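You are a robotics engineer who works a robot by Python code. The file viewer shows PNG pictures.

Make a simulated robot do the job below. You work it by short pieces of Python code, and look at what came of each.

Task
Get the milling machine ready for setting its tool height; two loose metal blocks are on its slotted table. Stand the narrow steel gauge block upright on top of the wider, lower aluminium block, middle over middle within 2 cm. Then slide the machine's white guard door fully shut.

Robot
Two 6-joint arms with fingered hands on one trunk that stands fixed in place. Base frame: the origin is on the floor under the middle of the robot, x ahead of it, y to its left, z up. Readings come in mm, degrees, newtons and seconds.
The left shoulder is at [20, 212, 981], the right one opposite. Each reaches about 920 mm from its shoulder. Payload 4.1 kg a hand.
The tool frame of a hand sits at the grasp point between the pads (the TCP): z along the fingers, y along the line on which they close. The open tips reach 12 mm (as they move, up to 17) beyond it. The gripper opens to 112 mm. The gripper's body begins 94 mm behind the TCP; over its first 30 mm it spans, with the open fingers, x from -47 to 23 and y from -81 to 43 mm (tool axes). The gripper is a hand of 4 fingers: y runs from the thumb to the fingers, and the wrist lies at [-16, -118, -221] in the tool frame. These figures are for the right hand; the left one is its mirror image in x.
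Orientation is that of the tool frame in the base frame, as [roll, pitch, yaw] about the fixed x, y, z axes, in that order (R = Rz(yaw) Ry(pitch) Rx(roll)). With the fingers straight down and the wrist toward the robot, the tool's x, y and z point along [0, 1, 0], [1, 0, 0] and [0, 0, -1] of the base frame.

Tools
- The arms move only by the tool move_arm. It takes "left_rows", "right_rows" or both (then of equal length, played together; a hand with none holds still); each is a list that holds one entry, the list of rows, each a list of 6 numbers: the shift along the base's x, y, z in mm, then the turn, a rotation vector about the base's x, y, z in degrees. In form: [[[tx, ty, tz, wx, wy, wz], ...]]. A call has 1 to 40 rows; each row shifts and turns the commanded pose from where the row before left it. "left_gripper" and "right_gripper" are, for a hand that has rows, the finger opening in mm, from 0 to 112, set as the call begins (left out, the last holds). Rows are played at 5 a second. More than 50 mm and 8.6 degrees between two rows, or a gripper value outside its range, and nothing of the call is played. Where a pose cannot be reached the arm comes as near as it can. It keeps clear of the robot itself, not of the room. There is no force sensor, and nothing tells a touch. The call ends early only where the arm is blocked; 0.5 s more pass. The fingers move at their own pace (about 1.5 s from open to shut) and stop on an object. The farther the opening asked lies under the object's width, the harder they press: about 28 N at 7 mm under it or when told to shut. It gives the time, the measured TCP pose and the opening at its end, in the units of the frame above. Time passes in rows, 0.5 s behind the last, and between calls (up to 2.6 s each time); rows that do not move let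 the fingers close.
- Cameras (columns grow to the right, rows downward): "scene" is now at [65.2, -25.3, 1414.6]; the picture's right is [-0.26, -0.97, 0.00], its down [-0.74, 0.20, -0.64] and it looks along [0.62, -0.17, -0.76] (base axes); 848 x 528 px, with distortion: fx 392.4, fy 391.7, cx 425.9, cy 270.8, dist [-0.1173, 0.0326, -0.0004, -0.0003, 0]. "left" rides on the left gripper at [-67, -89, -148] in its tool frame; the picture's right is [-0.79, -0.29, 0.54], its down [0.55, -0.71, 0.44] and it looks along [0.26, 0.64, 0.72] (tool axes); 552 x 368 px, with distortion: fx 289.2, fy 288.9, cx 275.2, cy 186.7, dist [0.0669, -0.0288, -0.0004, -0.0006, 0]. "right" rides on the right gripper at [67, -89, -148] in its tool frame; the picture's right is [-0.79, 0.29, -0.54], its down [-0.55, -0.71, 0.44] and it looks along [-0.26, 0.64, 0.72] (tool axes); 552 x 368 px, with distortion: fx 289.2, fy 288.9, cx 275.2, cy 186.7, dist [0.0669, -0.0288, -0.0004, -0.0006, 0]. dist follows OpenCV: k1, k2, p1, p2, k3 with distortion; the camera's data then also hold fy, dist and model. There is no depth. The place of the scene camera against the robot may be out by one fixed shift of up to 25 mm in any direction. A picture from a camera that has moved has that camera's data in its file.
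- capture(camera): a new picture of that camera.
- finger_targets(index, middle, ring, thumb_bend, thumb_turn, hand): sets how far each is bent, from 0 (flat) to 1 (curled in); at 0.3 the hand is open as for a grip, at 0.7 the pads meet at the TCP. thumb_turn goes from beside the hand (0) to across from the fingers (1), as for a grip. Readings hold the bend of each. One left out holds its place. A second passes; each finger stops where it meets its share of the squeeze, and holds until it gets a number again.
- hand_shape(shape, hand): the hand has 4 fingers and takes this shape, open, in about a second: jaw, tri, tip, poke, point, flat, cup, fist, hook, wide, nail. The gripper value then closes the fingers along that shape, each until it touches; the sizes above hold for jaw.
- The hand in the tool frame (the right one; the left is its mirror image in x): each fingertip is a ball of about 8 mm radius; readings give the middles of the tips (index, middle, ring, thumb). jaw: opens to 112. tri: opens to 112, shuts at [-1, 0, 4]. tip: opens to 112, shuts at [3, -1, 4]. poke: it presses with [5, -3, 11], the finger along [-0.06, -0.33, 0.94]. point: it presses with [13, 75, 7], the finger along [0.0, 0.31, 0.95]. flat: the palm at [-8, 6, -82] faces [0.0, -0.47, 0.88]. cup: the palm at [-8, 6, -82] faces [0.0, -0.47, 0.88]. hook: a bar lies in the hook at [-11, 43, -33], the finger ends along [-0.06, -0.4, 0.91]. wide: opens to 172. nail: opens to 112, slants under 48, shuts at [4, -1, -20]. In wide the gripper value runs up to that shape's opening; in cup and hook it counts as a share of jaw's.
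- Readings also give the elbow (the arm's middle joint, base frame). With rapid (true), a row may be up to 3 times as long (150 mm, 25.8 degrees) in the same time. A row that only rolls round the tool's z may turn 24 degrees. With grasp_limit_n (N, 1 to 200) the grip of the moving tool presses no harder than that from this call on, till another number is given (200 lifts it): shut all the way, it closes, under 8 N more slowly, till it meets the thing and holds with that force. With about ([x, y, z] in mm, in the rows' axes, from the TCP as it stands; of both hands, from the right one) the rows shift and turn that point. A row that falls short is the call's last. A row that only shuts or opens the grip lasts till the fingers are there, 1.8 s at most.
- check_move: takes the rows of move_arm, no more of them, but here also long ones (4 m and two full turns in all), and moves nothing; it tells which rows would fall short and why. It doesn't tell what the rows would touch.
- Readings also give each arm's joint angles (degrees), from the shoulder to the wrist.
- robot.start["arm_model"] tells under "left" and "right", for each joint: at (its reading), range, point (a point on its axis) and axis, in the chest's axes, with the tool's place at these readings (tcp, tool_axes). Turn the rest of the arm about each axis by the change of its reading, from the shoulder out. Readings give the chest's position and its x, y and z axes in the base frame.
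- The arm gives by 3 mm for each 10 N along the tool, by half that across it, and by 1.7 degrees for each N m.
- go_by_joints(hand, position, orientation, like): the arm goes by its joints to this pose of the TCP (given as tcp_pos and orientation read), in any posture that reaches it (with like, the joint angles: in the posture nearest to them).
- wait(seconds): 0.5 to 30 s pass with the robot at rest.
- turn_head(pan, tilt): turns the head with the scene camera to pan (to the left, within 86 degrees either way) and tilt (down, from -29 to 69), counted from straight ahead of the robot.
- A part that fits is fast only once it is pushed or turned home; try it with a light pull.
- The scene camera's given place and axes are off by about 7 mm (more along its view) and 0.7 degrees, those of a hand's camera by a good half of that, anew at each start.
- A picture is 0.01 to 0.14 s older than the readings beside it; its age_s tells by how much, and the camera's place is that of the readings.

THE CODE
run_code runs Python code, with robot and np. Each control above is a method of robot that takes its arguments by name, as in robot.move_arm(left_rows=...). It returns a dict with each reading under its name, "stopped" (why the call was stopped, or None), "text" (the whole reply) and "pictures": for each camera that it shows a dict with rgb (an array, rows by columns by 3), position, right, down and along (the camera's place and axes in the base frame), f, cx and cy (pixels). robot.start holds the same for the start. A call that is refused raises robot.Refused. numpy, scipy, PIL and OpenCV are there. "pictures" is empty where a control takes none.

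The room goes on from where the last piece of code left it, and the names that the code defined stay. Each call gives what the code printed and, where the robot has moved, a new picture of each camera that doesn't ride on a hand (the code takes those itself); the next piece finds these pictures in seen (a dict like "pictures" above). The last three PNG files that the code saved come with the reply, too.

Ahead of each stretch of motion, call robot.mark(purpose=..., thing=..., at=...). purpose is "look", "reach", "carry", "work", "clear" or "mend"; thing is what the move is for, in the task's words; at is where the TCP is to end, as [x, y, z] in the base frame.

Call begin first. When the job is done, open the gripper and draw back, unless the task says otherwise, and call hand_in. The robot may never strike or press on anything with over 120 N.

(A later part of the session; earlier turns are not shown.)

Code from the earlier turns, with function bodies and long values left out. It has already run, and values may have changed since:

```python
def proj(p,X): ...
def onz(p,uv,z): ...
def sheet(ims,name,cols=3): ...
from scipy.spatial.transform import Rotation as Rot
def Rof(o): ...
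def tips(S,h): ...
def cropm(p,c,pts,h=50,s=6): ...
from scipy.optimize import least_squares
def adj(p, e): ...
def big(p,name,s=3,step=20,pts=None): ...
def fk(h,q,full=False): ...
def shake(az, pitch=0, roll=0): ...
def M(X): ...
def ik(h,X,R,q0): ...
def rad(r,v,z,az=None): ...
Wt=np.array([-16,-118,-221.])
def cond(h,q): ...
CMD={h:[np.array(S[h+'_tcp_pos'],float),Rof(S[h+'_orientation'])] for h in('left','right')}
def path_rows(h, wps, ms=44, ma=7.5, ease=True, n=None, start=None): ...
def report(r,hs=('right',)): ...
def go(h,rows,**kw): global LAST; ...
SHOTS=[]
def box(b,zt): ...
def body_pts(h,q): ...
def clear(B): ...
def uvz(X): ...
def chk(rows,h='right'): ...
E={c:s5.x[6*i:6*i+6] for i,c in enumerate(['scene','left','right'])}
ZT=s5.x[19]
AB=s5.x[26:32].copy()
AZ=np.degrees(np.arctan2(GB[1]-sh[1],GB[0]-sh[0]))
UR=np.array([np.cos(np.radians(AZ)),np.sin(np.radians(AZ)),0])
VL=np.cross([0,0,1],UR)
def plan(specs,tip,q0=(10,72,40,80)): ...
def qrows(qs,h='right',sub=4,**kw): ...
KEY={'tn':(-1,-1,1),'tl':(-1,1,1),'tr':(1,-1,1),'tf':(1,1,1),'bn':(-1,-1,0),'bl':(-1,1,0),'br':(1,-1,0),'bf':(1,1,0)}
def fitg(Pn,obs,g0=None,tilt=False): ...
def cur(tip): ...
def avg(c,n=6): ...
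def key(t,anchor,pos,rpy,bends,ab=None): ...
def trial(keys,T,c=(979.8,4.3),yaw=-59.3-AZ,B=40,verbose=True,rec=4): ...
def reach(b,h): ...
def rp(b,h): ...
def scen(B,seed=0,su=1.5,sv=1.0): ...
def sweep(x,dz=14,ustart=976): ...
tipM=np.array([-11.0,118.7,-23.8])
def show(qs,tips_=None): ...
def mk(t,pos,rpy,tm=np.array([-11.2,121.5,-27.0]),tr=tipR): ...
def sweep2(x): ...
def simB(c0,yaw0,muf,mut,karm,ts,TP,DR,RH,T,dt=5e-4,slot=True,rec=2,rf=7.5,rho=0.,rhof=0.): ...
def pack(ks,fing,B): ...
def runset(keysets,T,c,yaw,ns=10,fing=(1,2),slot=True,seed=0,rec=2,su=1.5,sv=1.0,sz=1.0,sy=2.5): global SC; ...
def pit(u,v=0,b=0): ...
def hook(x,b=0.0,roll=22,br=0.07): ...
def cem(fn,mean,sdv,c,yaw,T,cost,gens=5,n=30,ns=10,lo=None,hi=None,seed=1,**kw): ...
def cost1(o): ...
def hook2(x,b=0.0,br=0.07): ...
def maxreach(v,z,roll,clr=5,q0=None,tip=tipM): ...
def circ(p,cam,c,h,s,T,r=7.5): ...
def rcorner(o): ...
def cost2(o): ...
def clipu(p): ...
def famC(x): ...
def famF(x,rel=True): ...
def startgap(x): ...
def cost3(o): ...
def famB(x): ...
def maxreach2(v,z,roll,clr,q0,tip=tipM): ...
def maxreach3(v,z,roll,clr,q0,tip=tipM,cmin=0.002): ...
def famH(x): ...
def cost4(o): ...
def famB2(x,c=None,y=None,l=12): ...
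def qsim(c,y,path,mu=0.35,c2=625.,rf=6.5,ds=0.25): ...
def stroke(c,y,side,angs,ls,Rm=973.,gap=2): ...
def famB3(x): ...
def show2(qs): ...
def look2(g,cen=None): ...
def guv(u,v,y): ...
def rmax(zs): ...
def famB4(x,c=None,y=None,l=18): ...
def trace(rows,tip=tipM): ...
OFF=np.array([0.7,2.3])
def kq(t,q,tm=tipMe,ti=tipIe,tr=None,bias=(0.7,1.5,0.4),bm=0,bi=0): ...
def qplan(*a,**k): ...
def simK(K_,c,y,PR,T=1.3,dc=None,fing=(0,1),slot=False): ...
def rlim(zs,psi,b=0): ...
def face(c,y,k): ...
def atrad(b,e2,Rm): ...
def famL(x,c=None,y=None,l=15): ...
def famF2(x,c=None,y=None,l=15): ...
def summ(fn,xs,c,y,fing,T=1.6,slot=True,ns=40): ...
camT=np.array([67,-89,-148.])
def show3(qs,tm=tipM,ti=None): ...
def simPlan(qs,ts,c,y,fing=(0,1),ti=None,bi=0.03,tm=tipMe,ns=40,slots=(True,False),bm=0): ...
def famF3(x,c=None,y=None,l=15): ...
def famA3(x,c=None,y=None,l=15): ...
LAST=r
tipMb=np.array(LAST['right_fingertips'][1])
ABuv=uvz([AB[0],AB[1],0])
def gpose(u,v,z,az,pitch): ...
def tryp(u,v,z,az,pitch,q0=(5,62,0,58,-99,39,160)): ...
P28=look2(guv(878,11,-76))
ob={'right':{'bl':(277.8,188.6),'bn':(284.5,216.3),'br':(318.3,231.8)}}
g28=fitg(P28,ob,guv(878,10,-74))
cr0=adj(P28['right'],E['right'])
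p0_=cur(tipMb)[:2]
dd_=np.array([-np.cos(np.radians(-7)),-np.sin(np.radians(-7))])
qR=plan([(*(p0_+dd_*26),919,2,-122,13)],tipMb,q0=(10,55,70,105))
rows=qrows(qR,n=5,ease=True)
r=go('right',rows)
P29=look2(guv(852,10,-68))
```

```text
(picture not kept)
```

```python
ob={'right':{'bl':(278.3,189),'bn':(286.3,219),'br':(319.5,231)}}
g29=fitg(P29,ob,guv(856,10,-70));print(g29[2]-AZ)
print('elbow now',M(LAST['right_elbow']))
def rep(q):
    x,R,pp=fk('right',q,True);return f'q {q.round(0)} clr {min(clear(body_pts("right",q))):.0f} c {cond("right",q):.3f} elbow {M(pp[3])} j5 {M(pp[4])} j6 {M(pp[5])} cam {M(x+R@camT)}'
c29=uvz([*g29[:2],0])[:2]+OFF;az29=g29[2]-AZ+90
for pitch in (42,44,46,48):
  for az in (az29,az29+5):
    for back in (2,6):
        p_=c29-back*np.array([np.cos(np.radians(az)),np.sin(np.radians(az))]);q,e1_,e2_=tryp(*p_,917,az,pitch);print(pitch,round(az),back,round(e1_,1),rep(q))
for pitch in (42,44,46):
  for az in (-30,-20,-10,0,15):
    q,e1_,e2_=tryp(753,-150,955,az,pitch);print(pitch,az,round(e1_,1),rep(q))
```

```text
fit [ 861.1 -371.1  -83.4] uv [856.7   9.8] mach [ 928.6 -129.8] res [-0.2 -0.3  0.3 -0.1 -0.1  0.3]
    {'tn': [834.9, 21.1, 932.2], 'tl': [867.7, 31.8, 932.2], 'tr': [845.6, -12.2, 932.2], 'tf': [878.5, -1.5, 932.2]}
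-72.07114980746113
elbow now [ 413.4 -233.7 1141.8]
42 18 2 0.0 q [  3.  67.   0.  47. -89.  41. 150.] clr 55 c 0.104 elbow [ 432.8 -156.6 1079.7] j5 [ 527.  -134.  1075.2] j6 [ 720.3  -84.1 1052.9] cam [ 833.7  -70.  1065.8]
42 18 6 0.0 q [  3.  66.   0.  50. -91.  40. 153.] clr 53 c 0.118 elbow [ 431.  -161.9 1088. ] j5 [ 524.8 -138.7 1080.5] j6 [ 716.6  -85.6 1052.9] cam [ 829.9  -71.5 1065.8]
42 23 2 0.0 q [  4.  64.   0.  52. -92.  35. 151.] clr 54 c 0.113 elbow [ 430.8 -173.4 1091.8] j5 [ 525.  -152.4 1083. ] j6 [ 717.3 -102.5 1052.9] cam [ 829.   -78.5 1065.8]
42 23 6 0.0 q [  5.  63.   0.  54. -94.  35. 154.] clr 52 c 0.122 elbow [ 429.  -178.2 1098.4] j5 [ 522.9 -156.9 1087.2] j6 [ 713.8 -104.3 1052.9] cam [ 825.4  -80.4 1065.8]
44 18 2 0.0 q [  2.  69.   0.  41. -82.  43. 142.] clr 64 c 0.078 elbow [ 434.3 -146.3 1068.7] j5 [ 528.7 -124.5 1070.7] j6 [ 724.8  -82.3 1058.9] cam [ 838.5  -68.  1068. ]
44 18 6 0.0 q [  2.  67.   0.  45. -85.  42. 146.] clr 61 c 0.097 elbow [ 432.3 -153.  1079.8] j5 [ 526.5 -130.3 1077.8] j6 [ 721.1  -83.8 1058.9] cam [ 834.8  -69.5 1068. ]
44 23 2 0.0 q [  3.  66.   0.  47. -85.  37. 143.] clr 62 c 0.097 elbow [ 432.1 -164.4 1085. ] j5 [ 526.7 -143.5 1081.2] j6 [ 721.7 -100.3 1058.9] cam [ 833.7  -76.2 1068. ]
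44 23 6 0.0 q [  4.  64.   0.  50. -88.  36. 146.] clr 60 c 0.108 elbow [ 430.2 -169.9 1093. ] j5 [ 524.5 -148.6 1086.2] j6 [ 718.1 -102.1 1058.9] cam [ 830.1  -78.  1068. ]
46 18 2 0.0 q [  1.  74.   0.  28. -73.  46. 129.] clr 76 c 0.014 elbow [ 436.9 -127.1 1040. ] j5 [ 530.7 -108.3 1055. ] j6 [ 729.5  -80.4 1064.8] cam [ 843.4  -66.1 1070. ]
46 18 6 0.0 q [  1.  70.   0.  38. -78.  44. 137.] clr 71 c 0.066 elbow [ 434.2 -141.4 1065.8] j5 [ 528.6 -119.8 1071.4] j6 [ 725.8  -81.9 1064.8] cam [ 839.7  -67.6 1070. ]
46 23 2 0.0 q [  3.  68.   0.  41. -78.  39. 134.] clr 71 c 0.074 elbow [ 434.  -153.4 1074. ] j5 [ 528.7 -133.2 1076.8] j6 [ 726.2  -98.  1064.8] cam [ 838.4  -73.8 1070. ]
46 23 6 0.0 q [  3.  66.   0.  45. -81.  38. 138.] clr 69 c 0.091 elbow [ 431.9 -160.3 1084.5] j5 [ 526.5 -139.3 1083.4] j6 [ 722.6  -99.8 1064.8] cam [ 834.8  -75.6 1070. ]
48 18 2 3.0 q [  0.  75.   0.  25. -70.  48. 125.] clr 80 c 0.000 elbow [ 436.8 -123.2 1035.3] j5 [ 530.3 -105.  1053.2] j6 [ 729.2  -80.3 1067.6] cam [ 843.1  -65.2 1070.4]
48 18 6 1.0 q [  0.  75.   0.  25. -70.  48. 125.] clr 82 c 0.000 elbow [ 436.6 -123.1 1036.5] j5 [ 530.  -104.9 1054.8] j6 [ 728.9  -80.6 1069.5] cam [ 842.9  -65.9 1071.4]
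48 23 2 0.0 q [  1.  73.   0.  28. -68.  44. 121.] clr 85 c 0.015 elbow [ 437.2 -133.8 1045.5] j5 [ 531.2 -116.5 1061.6] j6 [ 730.8  -95.6 1070.5] cam [ 843.2  -71.3 1071.8]
48 23 6 0.0 q [  2.  69.   0.  38. -74.  41. 129.] clr 79 c 0.062 elbow [ 434.2 -147.9 1070.2] j5 [ 528.8 -128.1 1077. ] j6 [ 727.3  -97.4 1070.5] cam [ 839.6  -73.2 1071.8]
42 -30 0.0 q [  3.  70.   0.  31. -79.  82. 160.] clr 97 c 0.037 elbow [ 436.9 -151.9 1061.1] j5 [ 531.5 -137.4 1076.5] j6 [ 730.4 -113.2 1090.9] cam [ 816.8 -187.9 1103.8]
42 -20 0.0 q [  5.  56.   0.  61. -86.  70. 171.] clr 89 c 0.199 elbow [ 413.4 -197.9 1139.1] j5 [ 507.4 -177.2 1128. ] j6 [ 700.2 -134.4 1090.9] cam [ 798.3 -193.  1103.8]
42 -10 0.0 q [  8.  49.   0.  74. -94.  59. 174.] clr 91 c 0.241 elbow [ 395.5 -228.4 1170.6] j5 [ 487.7 -208.8 1148.2] j6 [ 674.1 -160.5 1090.9] cam [ 780.9 -201.1 1103.8]
42 0 0.0 q [  11.   44.    0.   83. -102.   49.  176.] clr 97 c 0.241 elbow [ 379.8 -256.  1189.1] j5 [ 470.9 -240.3 1159.9] j6 [ 653.  -190.7 1090.9] cam [ 765.1 -212.2 1103.8]
42 15 0.0 q [  18.   39.    0.   88. -117.   33.  178.] clr 132 c 0.195 elbow [ 361.3 -293.5 1201.5] j5 [ 452.  -287.5 1167.8] j6 [ 631.9 -241.8 1090.9] cam [ 745.8 -233.5 1103.8]
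44 -30 1.6 q [  3.  72.   0.  25. -77.  83. 155.] clr 104 c 0.000 elbow [ 438.8 -146.  1047.6] j5 [ 532.5 -133.9 1069.3] j6 [ 730.9 -116.3 1095.9] cam [ 818.1 -190.4 1105.6]
44 -20 0.0 q [  5.  57.   0.  58. -83.  71. 167.] clr 96 c 0.183 elbow [ 415.5 -194.2 1134.6] j5 [ 510.  -174.4 1127.4] j6 [ 704.9 -135.7 1096.9] cam [ 803.3 -194.4 1106. ]
44 -10 0.0 q [  7.  49.   0.  72. -90.  60. 170.] clr 96 c 0.231 elbow [ 397.1 -225.  1168.3] j5 [ 490.1 -205.6 1149. ] j6 [ 679.  -161.  1096.9] cam [ 786.1 -201.7 1106. ]
44 0 0.0 q [ 11.  44.   0.  81. -98.  50. 171.] clr 101 c 0.234 elbow [ 381.3 -252.3 1188. ] j5 [ 473.1 -236.3 1161.4] j6 [ 657.8 -190.4 1096.9] cam [ 770.4 -211.9 1106. ]
44 15 0.0 q [  17.   40.    0.   87. -112.   33.  172.] clr 129 c 0.189 elbow [ 362.7 -289.  1201.6] j5 [ 454.  -282.1 1169.9] j6 [ 636.5 -240.2 1096.9] cam [ 750.7 -231.8 1106. ]
46 -30 3.7 q [  3.  72.   0.  25. -76.  83. 153.] clr 109 c 0.000 elbow [ 438.4 -147.1 1050.3] j5 [ 532.  -135.4 1072.9] j6 [ 730.4 -119.5 1100.3] cam [ 818.6 -192.9 1107. ]
46 -20 0.0 q [  4.  58.   0.  54. -81.  72. 163.] clr 103 c 0.164 elbow [ 418.  -190.  1128.7] j5 [ 513.  -171.2 1125.7] j6 [ 709.7 -137.1 1102.8] cam [ 808.4 -195.9 1108. ]
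46 -10 0.0 q [  7.  50.   0.  69. -87.  61. 166.] clr 102 c 0.220 elbow [ 399.1 -221.2 1165.3] j5 [ 492.8 -202.2 1149.3] j6 [ 684.  -161.6 1102.8] cam [ 791.3 -202.2 1108. ]
46 0 0.0 q [ 10.  45.   0.  78. -95.  50. 167.] clr 105 c 0.227 elbow [ 383.1 -248.3 1186.3] j5 [ 475.7 -232.2 1162.5] j6 [ 662.9 -190.1 1102.8] cam [ 775.7 -211.5 1108. ]
46 15 0.0 q [  16.   40.    0.   85. -106.   34.  166.] clr 128 c 0.185 elbow [ 364.4 -284.3 1201.3] j5 [ 456.3 -276.5 1171.8] j6 [ 641.2 -238.6 1102.8] cam [ 755.7 -230.1 1108. ]
at 61 s; pictures: none, as the robot has not moved
```

```python
ZR=879.5  # table height in the arm's own readings
PITCH=45.3;azG=20.;gR=np.r_[rad(*c29,0)[:2],g29[2],35,34.5,50]
def boxd(P_,g,zt):
    R=Rot.from_euler('z',g[2],degrees=True).as_matrix();l=(np.atleast_2d(P_)-[g[0],g[1],zt+g[5]/2])@R;d=np.abs(l)-np.array(g[3:6])/2;return np.linalg.norm(np.maximum(d,0),axis=1)+np.minimum(d.max(1),0)
tt=np.array(LAST['right_fingertips']);ax_=(tipM-Wt)/np.linalg.norm(tipM-Wt)
HP=[tt]+[np.array([[tt[i][0]*(1-0.15*s_),0,0]])+(tipM-ax_*100*s_)*[0,1,1] for i in range(3) for s_ in (0.3,0.6,1)]+[np.array([[40,10,-70],[35,-20,-85],[-8,6,-82],[-40,10,-85],[-30,-40,-120],camT])];HP=np.vstack(HP)
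azv=np.array([np.cos(np.radians(azG)),np.sin(np.radians(azG))]);pg=c29-3*azv
XG,RG_=gpose(*pg,ZR+37.5,azG,PITCH);XPre=XG-RG_[:,2]*58+[0,0,0]
qPre,e1_,e2_=ik('right',XPre,RG_,[3,62,0,55,-85,40,145]);print(e1_,rep(qPre),uvz(XPre))
qL=plan([(887,18,933,2,-119,12.5),(890,14,955,8,-115,13)],tipMb,q0=(10,55,70,105))
qs=qL+[qPre];rows=qrows(qs,sub=8,ms=22,ma=8);print(len(rows),chk(rows))
p_,R_=CMD['right']
for w in rows:
    p_=p_+w[:3];R_=Rot.from_rotvec(np.radians(w[3:])).as_matrix()@R_;B_=p_+HP@R_.T;d=boxd(B_,gR,ZR);print(uvz(p_).round(0),uvz(B_[1]).round(0),'block',d.min().round(0),d.argmin(),'low',B_[:,2].min().round(0),'alu',boxd(B_,AB,ZR).min().round(0))
```

```text
4.687260048319573e-05 q [  2.  54.   0.  64. -91.  40. 152.] clr 100 c 0.160 elbow [ 406.4 -188.5 1152.9] j5 [ 499.2 -163.  1140.9] j6 [ 688.1 -105.4 1104. ] cam [ 801.4  -87.  1110.6] [816.21657487  -2.8782726  958.22636948]
0.0 tip [887.  18. 933.] [  10.    53.1    0.    70.9 -119.    12.5  104.9] rpy [ 2. 20.  1.] wrist [ 609.   12. 1061.] clr [94.  57.3] c 0.084
0.0 tip [890.  14. 955.] [   8.9   52.2    0.    70.2 -115.    13.   108. ] rpy [ 8.  18.9 -0.9] wrist [ 609.   14. 1077.] clr [107.7  72.2] c 0.082
12 every row is in reach
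right fingertips at the last pose, as now bent (base frame): [[831.0, -477.0, 987.0], [822.0, -476.0, 956.0], [789.0, -490.0, 951.0], [825.0, -437.0, 1027.0]]
[795.  31. 891.] [886.  18. 931.] block 12.0 1 low 931.0 alu 123.0
[800.  36. 911.] [889.  15. 951.] block 25.0 1 low 951.0 alu 130.0
[804.  35. 920.] [891.   2. 959.] block 32.0 1 low 959.0 alu 129.0
[809.  31. 927.] [891. -14. 963.] block 38.0 1 low 963.0 alu 125.0
[813.  28. 933.] [889. -29. 966.] block 48.0 1 low 966.0 alu 121.0
[816.  23. 939.] [885. -43. 967.] block 58.0 1 low 967.0 alu 115.0
[818.  19. 944.] [880. -57. 967.] block 67.0 1 low 967.0 alu 102.0
[819.  14. 948.] [872. -70. 966.] block 74.0 1 low 966.0 alu 89.0
[819.   9. 952.] [863. -81. 964.] block 81.0 1 low 964.0 alu 74.0
[818.   3. 955.] [852. -91. 960.] block 87.0 1 low 959.0 alu 59.0
[817.  -1. 957.] [843. -98. 957.] block 92.0 1 low 953.0 alu 47.0
[816.  -3. 958.] [ 838. -101.  955.] block 95.0 1 low 951.0 alu 42.0
at 61 s; pictures: scene
```

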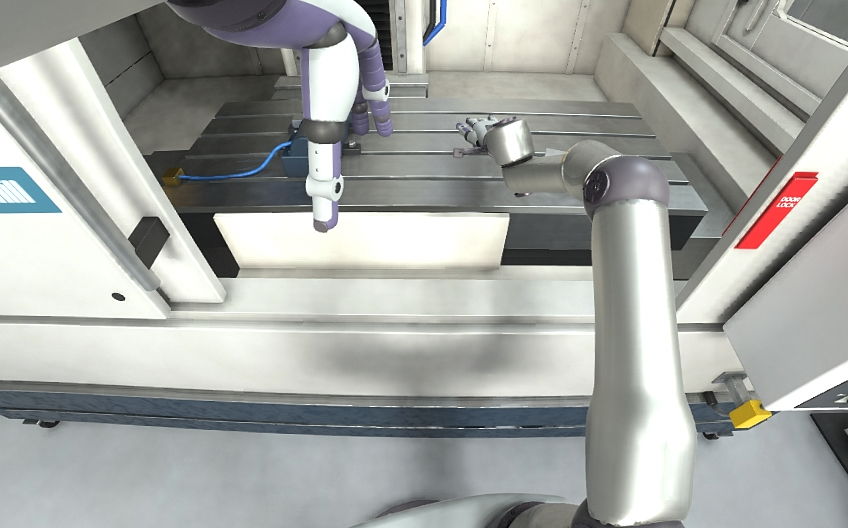

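```python
robot.mark(purpose='reach',thing='steel gauge block',at=[float(v) for v in XG.round(0)])
r=go('right',rows);QC=qPre
r=robot.hand_shape(shape='tri',hand='right');LAST=r;report(r)
print(uvz(tips(r,'right')).round(1))
P30=look2(g29);big(P30['right'],'r.png',2)
```

```text
t 64.0 stopped None
right [818.9, -374.8, 958.3] [-179.9, -44.7, 8.6] err [-0.   0.8  0.1] [0.1 0.  0. ] gap 42.4 bend [0.03, 0.12, 0.0, 0.74, 0.06] q [2.5, 54.1, 0.0, 64.7, -90.8, 40.2, 152.0]
  tips tool [[17.5, 103.0, -24.4], [-11.4, 98.8, -5.3], [-38.9, 109.7, -28.1], [44.6, 62.2, -52.6]] 
  tips base [[829.8, -477.4, 987.8], [822.1, -474.2, 953.9], [788.6, -490.4, 950.8], [823.1, -437.2, 1027.0]]
t 64.9 stopped None
right [819.0, -374.5, 958.3] [180.0, -44.6, 8.9] err [0.1 1.1 0.1] [-0.   0.1  0.3] gap 106.4 bend [0.29, 0.29, 0.91, 0.32, 0.89] q [2.5, 54.1, 0.0, 64.7, -90.9, 40.2, 151.9]
  tips tool [[12.1, 65.4, 2.7], [-11.1, 66.2, 3.8], [-26.5, -18.6, -40.1], [12.0, -55.0, 4.7]] 
  tips base [[839.5, -437.5, 964.9], [824.1, -440.7, 947.8], [769.7, -363.4, 968.2], [822.2, -318.3, 963.4]]
[[848.6 -59.5 964.9]
 [834.1 -65.7 947.8]
 [765.5  -0.6 968.2]
 [808.1  53.9 963.4]]
at 65 s; pictures: scene, z.png, r.png
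```

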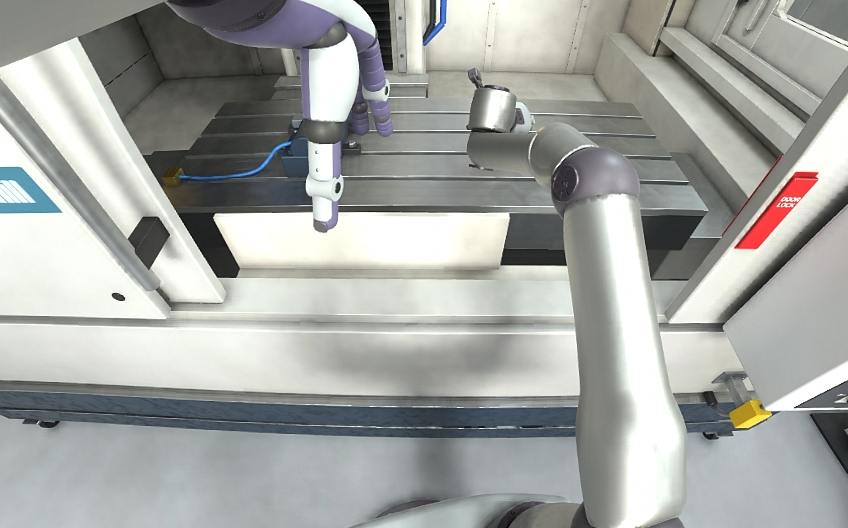

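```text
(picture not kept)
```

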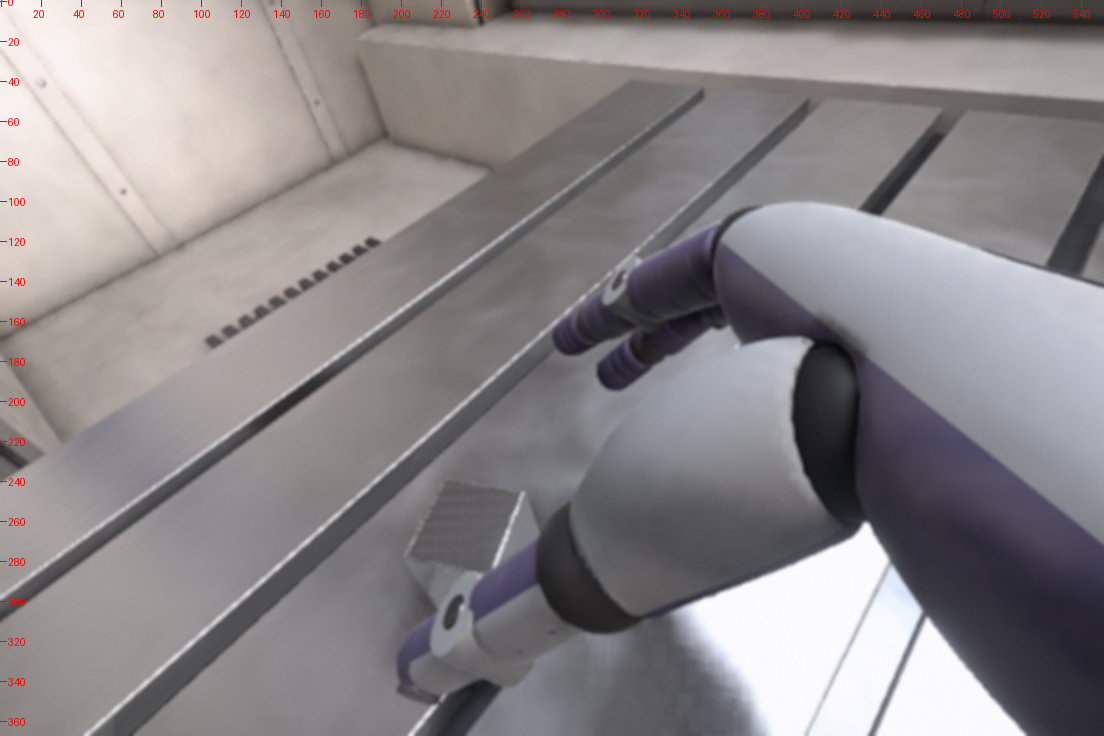

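```python
cr0=adj(P30['right'],E['right']);px=np.array([(221.5,239.8),(261.3,245.2),(201.7,278.3)])
for z_ in (932,929.5,927):
    Q3=np.array([onz(cr0,p_,z_) for p_ in px]);c_=(Q3[1]+Q3[2])/2;a_=uvz(Q3[0])-uvz(Q3[1]);b_=uvz(Q3[0])-uvz(Q3[2])
    print(z_,uvz(c_).round(1),np.linalg.norm(a_).round(1),np.linalg.norm(b_).round(1),np.degrees(np.arctan2(a_[1],a_[0])).round(1),np.degrees(np.arctan2(b_[1],b_[0])).round(1))
# two-view fit with free table height
c29_=adj(P29['right'],E['right'])
def f2(x):
    b=box([x[0],x[1],x[2],35,35,50],x[3]);return np.concatenate([proj(c29_,b[KEY[k]])[0]-p_ for k,p_ in {'bl':(278.3,189),'bn':(286.3,219),'br':(319.5,231)}.items()]+[proj(cr0,b[KEY[k]])[0]-p_ for k,p_ in zip(('tf','tr','tl'),px)])
o=least_squares(f2,[*g29[:3],880]);print(o.x.round(1),uvz([*o.x[:2],0]).round(1),o.x[2]-AZ+90,o.fun.round(1))
T=tips(LAST,'right');print(proj(cr0,T).round(1))
sheet([circ(P30['right'],cr0,(295,175),30,14,T),circ(P30['right'],cr0,(212,335),30,14,T)],'z.png',2)
```

```text
932 [850.4   9.9 932. ] 33.2 32.8 21.6 -70.9
929.5 [852.    9.2 929.5] 33.8 33.3 21.6 -70.9
927 [853.7   8.5 927. ] 34.2 33.8 21.5 -71.0
[ 853.2 -366.9  -83.9  886.6] [848.1  12.4   0. ] 17.505144487026712 [-0.4  0.   0.3  2.1  1.4  3.2 -1.1 -2.3  0.6  0.8 -4.3  0.8]
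[[282.5 171. ]
 [304.9 187.4]
 [345.8 285. ]
 [216.3 335.3]]
at 65 s; pictures: z.png
```

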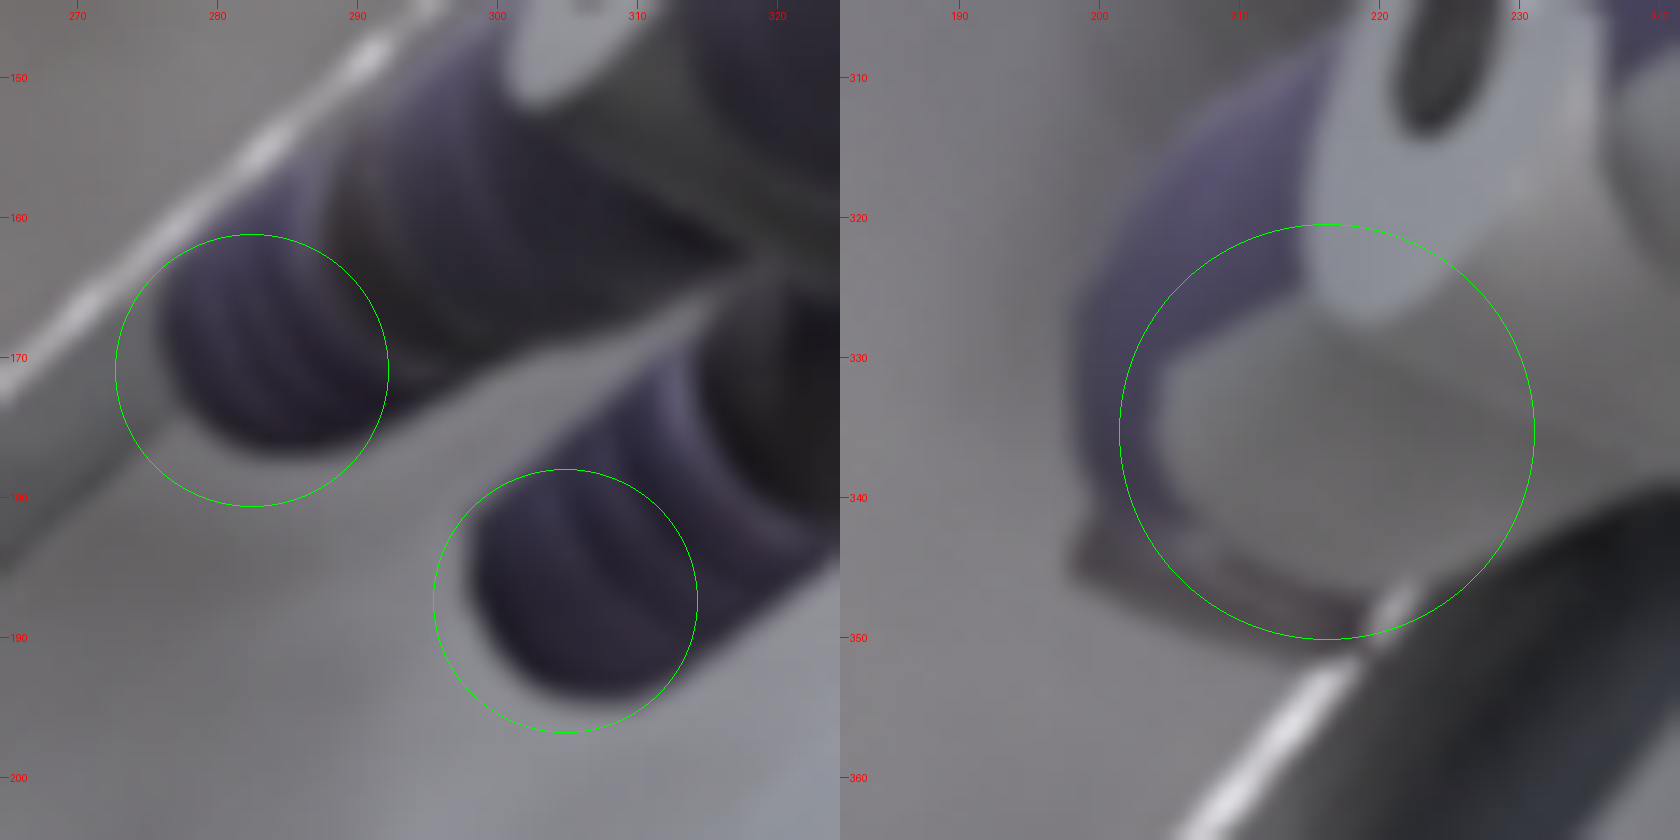

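```python
c30=np.array([852.5,9.7]);azG=20.5;azv=np.array([np.cos(np.radians(azG)),np.sin(np.radians(azG))])
XG,RG_=gpose(*(c30-5*azv),919,azG,PITCH);XG=XG-[0,0.8,0];q,e1_,e2_=ik('right',XG,RG_,QC);print(rep(q))
rows=path_rows('right',[(XG,RG_)],ms=16);print(len(rows),chk(rows))
robot.mark(purpose='reach',thing='steel gauge block',at=[float(v) for v in XG.round(0)])
r=go('right',rows,right_gripper=70);QC=q
print(uvz(tips(r,'right')).round(1))
g30=np.r_[rad(*c30,0)[:2],azG+AZ-90,34,34,50]
Ar=avg('right',4);cr0=adj(Ar,E['right']);Bp=np.array(list(box(g30,ZR).values()))
sheet([cropm(Ar,(276,230),proj(cr0,Bp),130,4)],'z.png',1)
```

```text
q [  3.  65.   0.  48. -85.  40. 143.] clr 66 c 0.106 elbow [ 430.  -162.2 1091.3] j5 [ 524.3 -140.  1087.5] j6 [ 718.8  -94.9 1064.8] cam [ 831.9  -75.5 1071.3]
5 every row is in reach
right fingertips at the last pose, as now bent (base frame): [[874.0, -434.0, 925.0], [858.0, -436.0, 909.0], [803.0, -360.0, 929.0], [856.0, -314.0, 924.0]]
t 66.4 stopped None
right [851.9, -371.7, 919.4] [-179.8, -44.5, 9.3] err [-0.2  0.3  0.4] [0.1 0.2 0.3] gap 70.1 bend [0.45, 0.45, 0.94, 0.45, 0.99] q [2.7, 65.0, 0.0, 48.1, -84.0, 39.7, 142.6]
  tips tool [[10.3, 43.7, 5.2], [-10.8, 43.6, 4.2], [-27.4, -20.9, -44.9], [0.2, -43.9, 3.1]] 
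  tips base [[869.9, -413.0, 922.8], [854.4, -415.5, 908.7], [798.2, -359.5, 932.3], [847.0, -328.0, 917.4]]
[[873.6 -29.5 922.8]
 [858.8 -35.  908.7]
 [792.7   8.8 932.3]
 [834.3  49.3 917.4]]
at 66 s; pictures: scene, z.png
```

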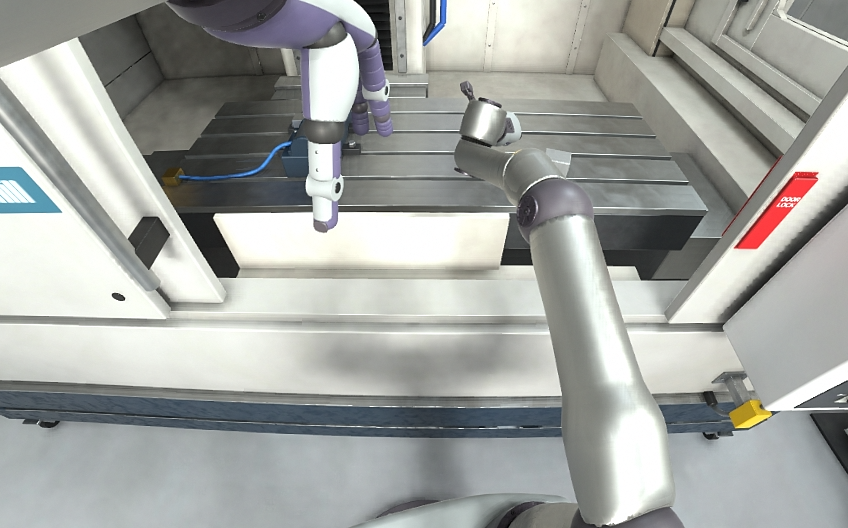

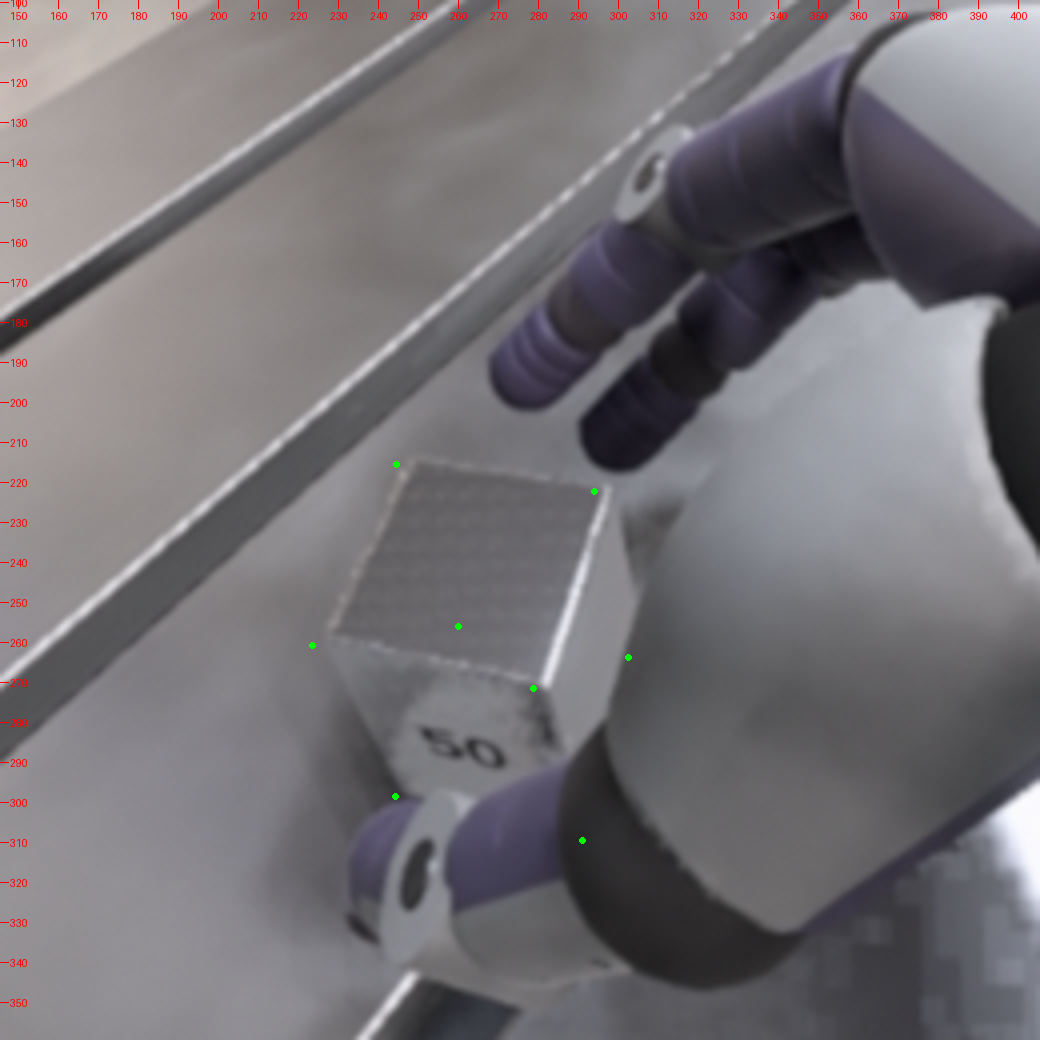

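```python
robot.mark(purpose='reach',thing='steel gauge block',at=[float(v) for v in XG.round(0)])
r=go('right',[[0,0,0,0,0,0]],right_gripper=0)
print(uvz(tips(r,'right')).round(1))
Ar=avg('right',4);cr0=adj(Ar,E['right']);GR0=(Ar,r)
sheet([cropm(Ar,(276,240),proj(cr0,Bp),80,7)],'z.png',1)
```

```text
t 68.9 stopped None
right [852.1, -371.3, 919.1] [-180.0, -44.6, 9.4] err [0.  0.7 0.1] [-0.   0.1  0.3] gap 25.7 bend [0.61, 0.62, 0.99, 0.58, 1.0] q [2.7, 65.0, 0.0, 48.3, -84.3, 39.7, 142.8]
  tips tool [[7.4, 19.5, 4.1], [-10.6, 20.4, 4.1], [-27.1, -24.5, -54.9], [0.3, -25.9, 3.1]] 
  tips base [[863.3, -389.2, 921.4], [850.8, -392.2, 908.7], [791.0, -356.6, 939.2], [850.2, -345.4, 917.1]]
[[862.4  -7.5 921.4]
 [850.7 -12.9 908.7]
 [785.1  10.3 939.2]
 [840.9  32.9 917.1]]
at 69 s; pictures: scene, z.png
```

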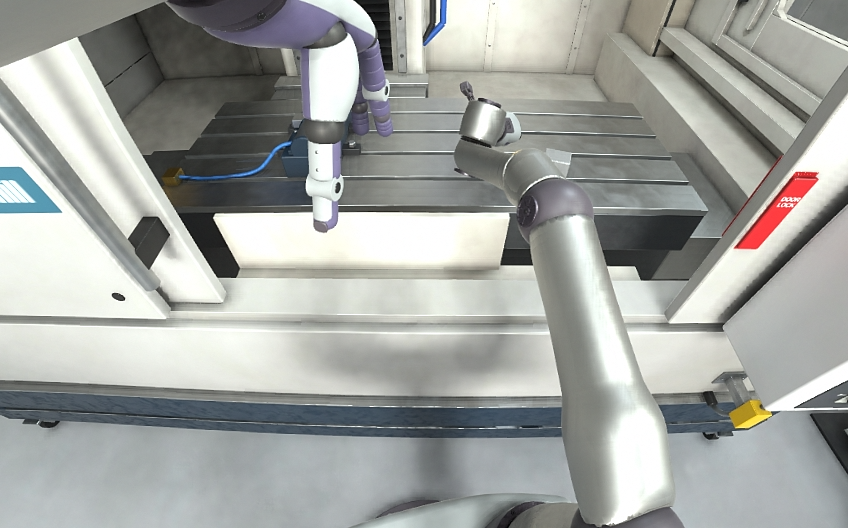

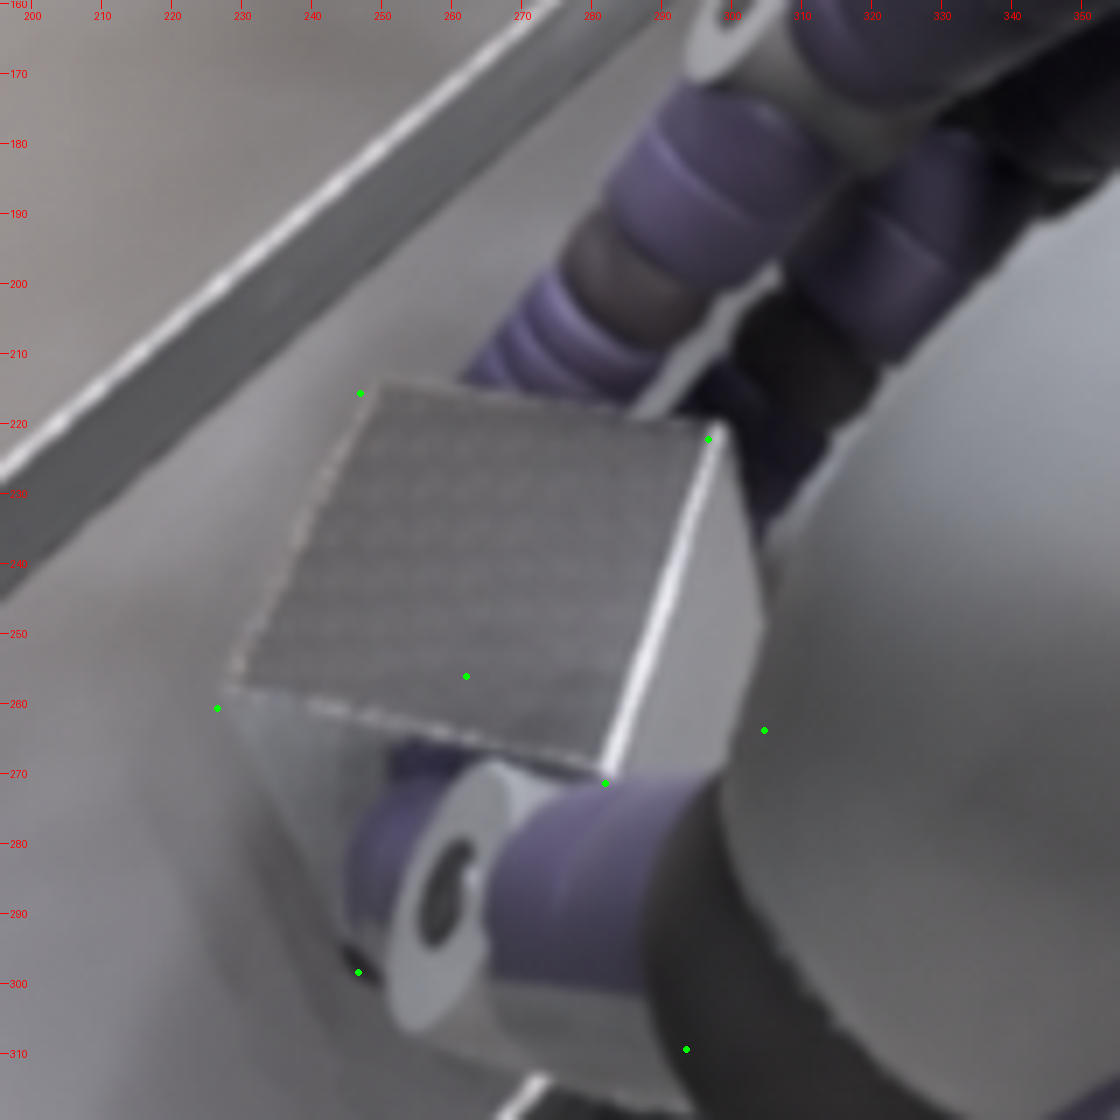

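```python
from scipy.interpolate import CubicSpline
bT=RG_.T@(rad(851,12.2,ZR+25)-np.array(LAST['right_tcp_pos']));print('block centre in tool',bT.round(1))
azA=AB[2]-AZ;cA=ABuv[:2]+[0,2.5];print(azA,cA)
def held(u,v,zb,az):
    R=shake(AZ+az,PITCH);return rad(u,v,zb+25)-R@bT-[0,0.8,0],R
Wp=np.array([[851,12.2,ZR,20.5],[848,10,ZR+16,20.5],[836,-8,ZR+44,17],[795,-80,ZR+68,0],[763,-134,ZR+67,-17],[*cA,ZR+58,azA]])
s_=np.r_[0,np.cumsum(np.linalg.norm(np.diff(Wp[:,:3],axis=0),axis=1))];cs3=CubicSpline(s_,Wp,bc_type='natural')
wps=[held(*cs3(s)) for s in np.linspace(0,s_[-1],40)[1:]]
rows=path_rows('right',wps,ms=24,ma=6);print(len(rows),chk(rows))
p_,R_=CMD['right'];q=QC
for w in rows:
    p_=p_+w[:3];R_=Rot.from_rotvec(np.radians(w[3:])).as_matrix()@R_;q,e1_,e2_=ik('right',p_,R_,q);print(uvz(p_+R_@bT).round(0),round(np.degrees(np.arcsin(-R_[2,2])),1),round(e1_,1),rep(q)[:95])
```

```text
block centre in tool [-7.1 -3.  13.5]
-21.349168547069997 [ 752.96254745 -148.16007865]
11 every row is in reach
right fingertips at the last pose, as now bent (base frame): [[720.0, -527.0, 980.0], [709.0, -520.0, 967.0], [688.0, -455.0, 997.0], [739.0, -486.0, 975.0]]
[849.  10. 917.] 45.3 0.0 q [  2.  64.   0.  49. -84.  40. 142.] clr 78 c 0.107 elbow [ 427.4 -163.5 1099.7] j5 [ 521.7 -
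[842.   1. 937.] 45.3 0.0 q [  2.  61.   0.  51. -83.  42. 142.] clr 97 c 0.116 elbow [ 422.  -167.4 1115.5] j5 [ 516.3 -
[833. -14. 953.] 45.3 0.0 q [  2.  59.   0.  53. -83.  45. 144.] clr 111 c 0.130 elbow [ 416.5 -173.1 1130.1] j5 [ 510.7 
[822. -33. 962.] 45.3 0.0 q [  2.  56.   0.  56. -84.  48. 147.] clr 119 c 0.146 elbow [ 411.3 -179.7 1142.3] j5 [ 505.5 
[811. -53. 968.] 45.3 0.0 q [  2.  55.   0.  58. -84.  51. 150.] clr 125 c 0.161 elbow [ 407.4 -185.2 1150.7] j5 [ 501.6 
[800. -73. 971.] 45.3 0.0 q [  2.  54.   0.  59. -84.  55. 153.] clr 128 c 0.171 elbow [ 405.3 -188.5 1155.1] j5 [ 499.5 
[788. -93. 974.] 45.3 0.0 q [  2.  54.   0.  58. -83.  60. 155.] clr 131 c 0.173 elbow [ 405.4 -188.7 1154.9] j5 [ 499.7 
[ 778. -112.  976.] 45.3 0.0 q [  2.  55.   0.  56. -82.  65. 157.] clr 133 c 0.169 elbow [ 407.5 -187.  1150.7] j5 [ 502.1 
[ 767. -130.  973.] 45.3 0.0 q [  3.  56.   0.  54. -80.  70. 159.] clr 132 c 0.161 elbow [ 410.8 -185.7 1144. ] j5 [ 505.6 
[ 757. -143.  967.] 45.3 0.0 q [  3.  56.   0.  53. -80.  73. 161.] clr 126 c 0.159 elbow [ 413.3 -186.6 1138.9] j5 [ 508.2 
[ 753. -149.  962.] 45.3 0.0 q [  4.  57.   0.  53. -80.  74. 162.] clr 122 c 0.160 elbow [ 414.3 -187.5 1136.8] j5 [ 509.3
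at 69 s; pictures: scene
```

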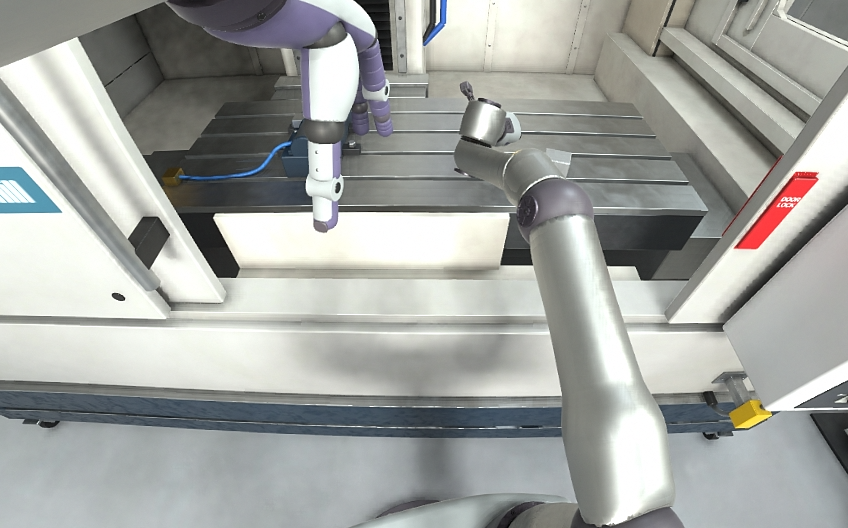

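```python
Xp,Rp=held(*cA,ZR+40,azA)
robot.mark(purpose='carry',thing='steel gauge block',at=[float(v) for v in Xp.round(0)])
r=go('right',rows);QC=q
A=avg('scene',6);Al=avg('left',6);Ar=avg('right',6);P31={'scene':A,'left':Al,'right':Ar};SHOTS.append((P31,LAST))
cr0=adj(Ar,E['right']);cs_=adj(A,E['scene']);cl_=adj(Al,E['left'])
ABp=np.array(list(box(AB,ZT).values()));ABr=np.array(list(box([*AB[:5],40],ZR).values()))
sheet([cropm(Ar,(276,260),proj(cr0,ABr),96,5),cropm(A,proj(cs_,ABp).mean(0)-[0,8],proj(cs_,ABp),40,12),cropm(Al,proj(cl_,ABp).mean(0),proj(cl_,ABp),40,12),cropm(Ar,(276,240),[],60,8)],'z.png',2)
```

```text
t 71.6 stopped None
right [722.3, -505.5, 977.5] [179.8, -44.4, -32.7] err [-0.6  1.   0.4] [ 0.   0.3 -0.1] gap 24.9 bend [0.61, 0.62, 1.0, 0.58, 1.0] q [3.4, 57.1, 0.0, 52.5, -79.4, 74.1, 161.3]
  tips tool [[7.4, 19.5, 4.1], [-10.6, 20.4, 4.1], [-25.9, -23.4, -62.3], [0.3, -25.9, 3.1]] 
  tips base [[718.6, -526.3, 979.8], [707.3, -520.1, 967.2], [682.9, -452.1, 1003.8], [738.3, -485.0, 975.4]]
at 72 s; pictures: scene, z.png
```

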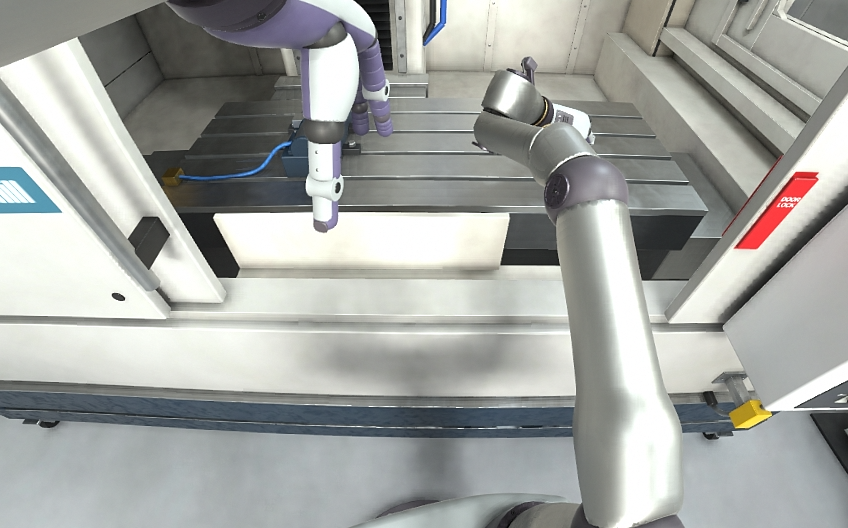

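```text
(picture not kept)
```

```python
pT=np.array(LAST['right_tcp_pos']);RT=Rof(LAST['right_orientation']);bc=pT+RT@bT;print('held centre',uvz(bc).round(1))
Q4=np.array([onz(cr0,p_,bc[2]+25) for p_ in [(248,214.8),(299,219.8),(283.5,270.3),(227.5,259.7)]]);print('top seen',uvz(Q4.mean(0)).round(1),[np.linalg.norm(Q4[i]-Q4[i-1]).round(1) for i in range(4)])
for z_ in (917,919.5,922):
    a_,b_=[uvz(onz(cr0,p_,z_)) for p_ in [(235.8,322.4),(304,340.2)]];d_=a_-b_;n_=np.array([d_[1],-d_[0],0])/np.linalg.norm(d_)
    bb_=uvz(onz(cr0,(249.6,343),ZR))
    print(z_,np.linalg.norm(d_).round(1),np.degrees(np.arctan2(d_[1],d_[0])).round(1),((a_+b_)/2+n_*29.5).round(1),a_.round(1),bb_.round(1))
```

```text
held centre [ 752.2 -148.2  962.9]
top seen [ 752.4 -152.8  987.9] [np.float64(34.2), np.float64(34.7), np.float64(35.5), np.float64(34.4)]
917 51.3 -21.1 [ 753.8 -154.2  917. ] [ 788.3 -135.9  917. ] [ 786.5 -133.5  879.5]
919.5 50.7 -21.2 [ 753.3 -153.2  919.5] [ 787.6 -134.9  919.5] [ 786.5 -133.5  879.5]
922 50.0 -21.1 [ 752.9 -152.3  922. ] [ 786.9 -133.8  922. ] [ 786.5 -133.5  879.5]
at 72 s; pictures: none, as the robot has not moved
```

```python
dxy=UR*0.7-VL*0.3
rows=[[*(dxy[:2]*f_),-20*f_,0,0,0] for f_ in (0.4,0.3,0.2,0.1)];rows=[[float(v) for v in w] for w in rows]
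robot.mark(purpose='carry',thing='steel gauge block',at=[float(v) for v in (CMD['right'][0]+[0,0,-20]).round(0)])
r=go('right',rows)
Ar=avg('right',6);cr0=adj(Ar,E['right']);print('bottom',(np.array(r['right_tcp_pos'])+Rof(r['right_orientation'])@bT)[2]-25)
sheet([cropm(Ar,(276,270),proj(cr0,ABr),80,6),cropm(Ar,(276,240),[],60,8)],'z.png',2)
```

```text
t 72.8 stopped None
right [724.1, -506.2, 958.9] [179.7, -44.5, -32.6] err [0.5 0.7 1.8] [-0.1  0.3 -0.1] gap 24.9 bend [0.61, 0.62, 1.0, 0.58, 1.0] q [4.1, 57.6, 0.0, 54.9, -80.6, 72.9, 164.1]
  tips tool [[7.4, 19.5, 4.1], [-10.6, 20.4, 4.1], [-28.6, -24.1, -62.5], [1.4, -25.4, 3.3]] 
  tips base [[720.4, -527.0, 961.2], [709.1, -520.8, 948.6], [683.2, -451.1, 983.3], [740.6, -486.7, 957.4]]
bottom 919.2736105989986
at 73 s; pictures: scene, z.png
```

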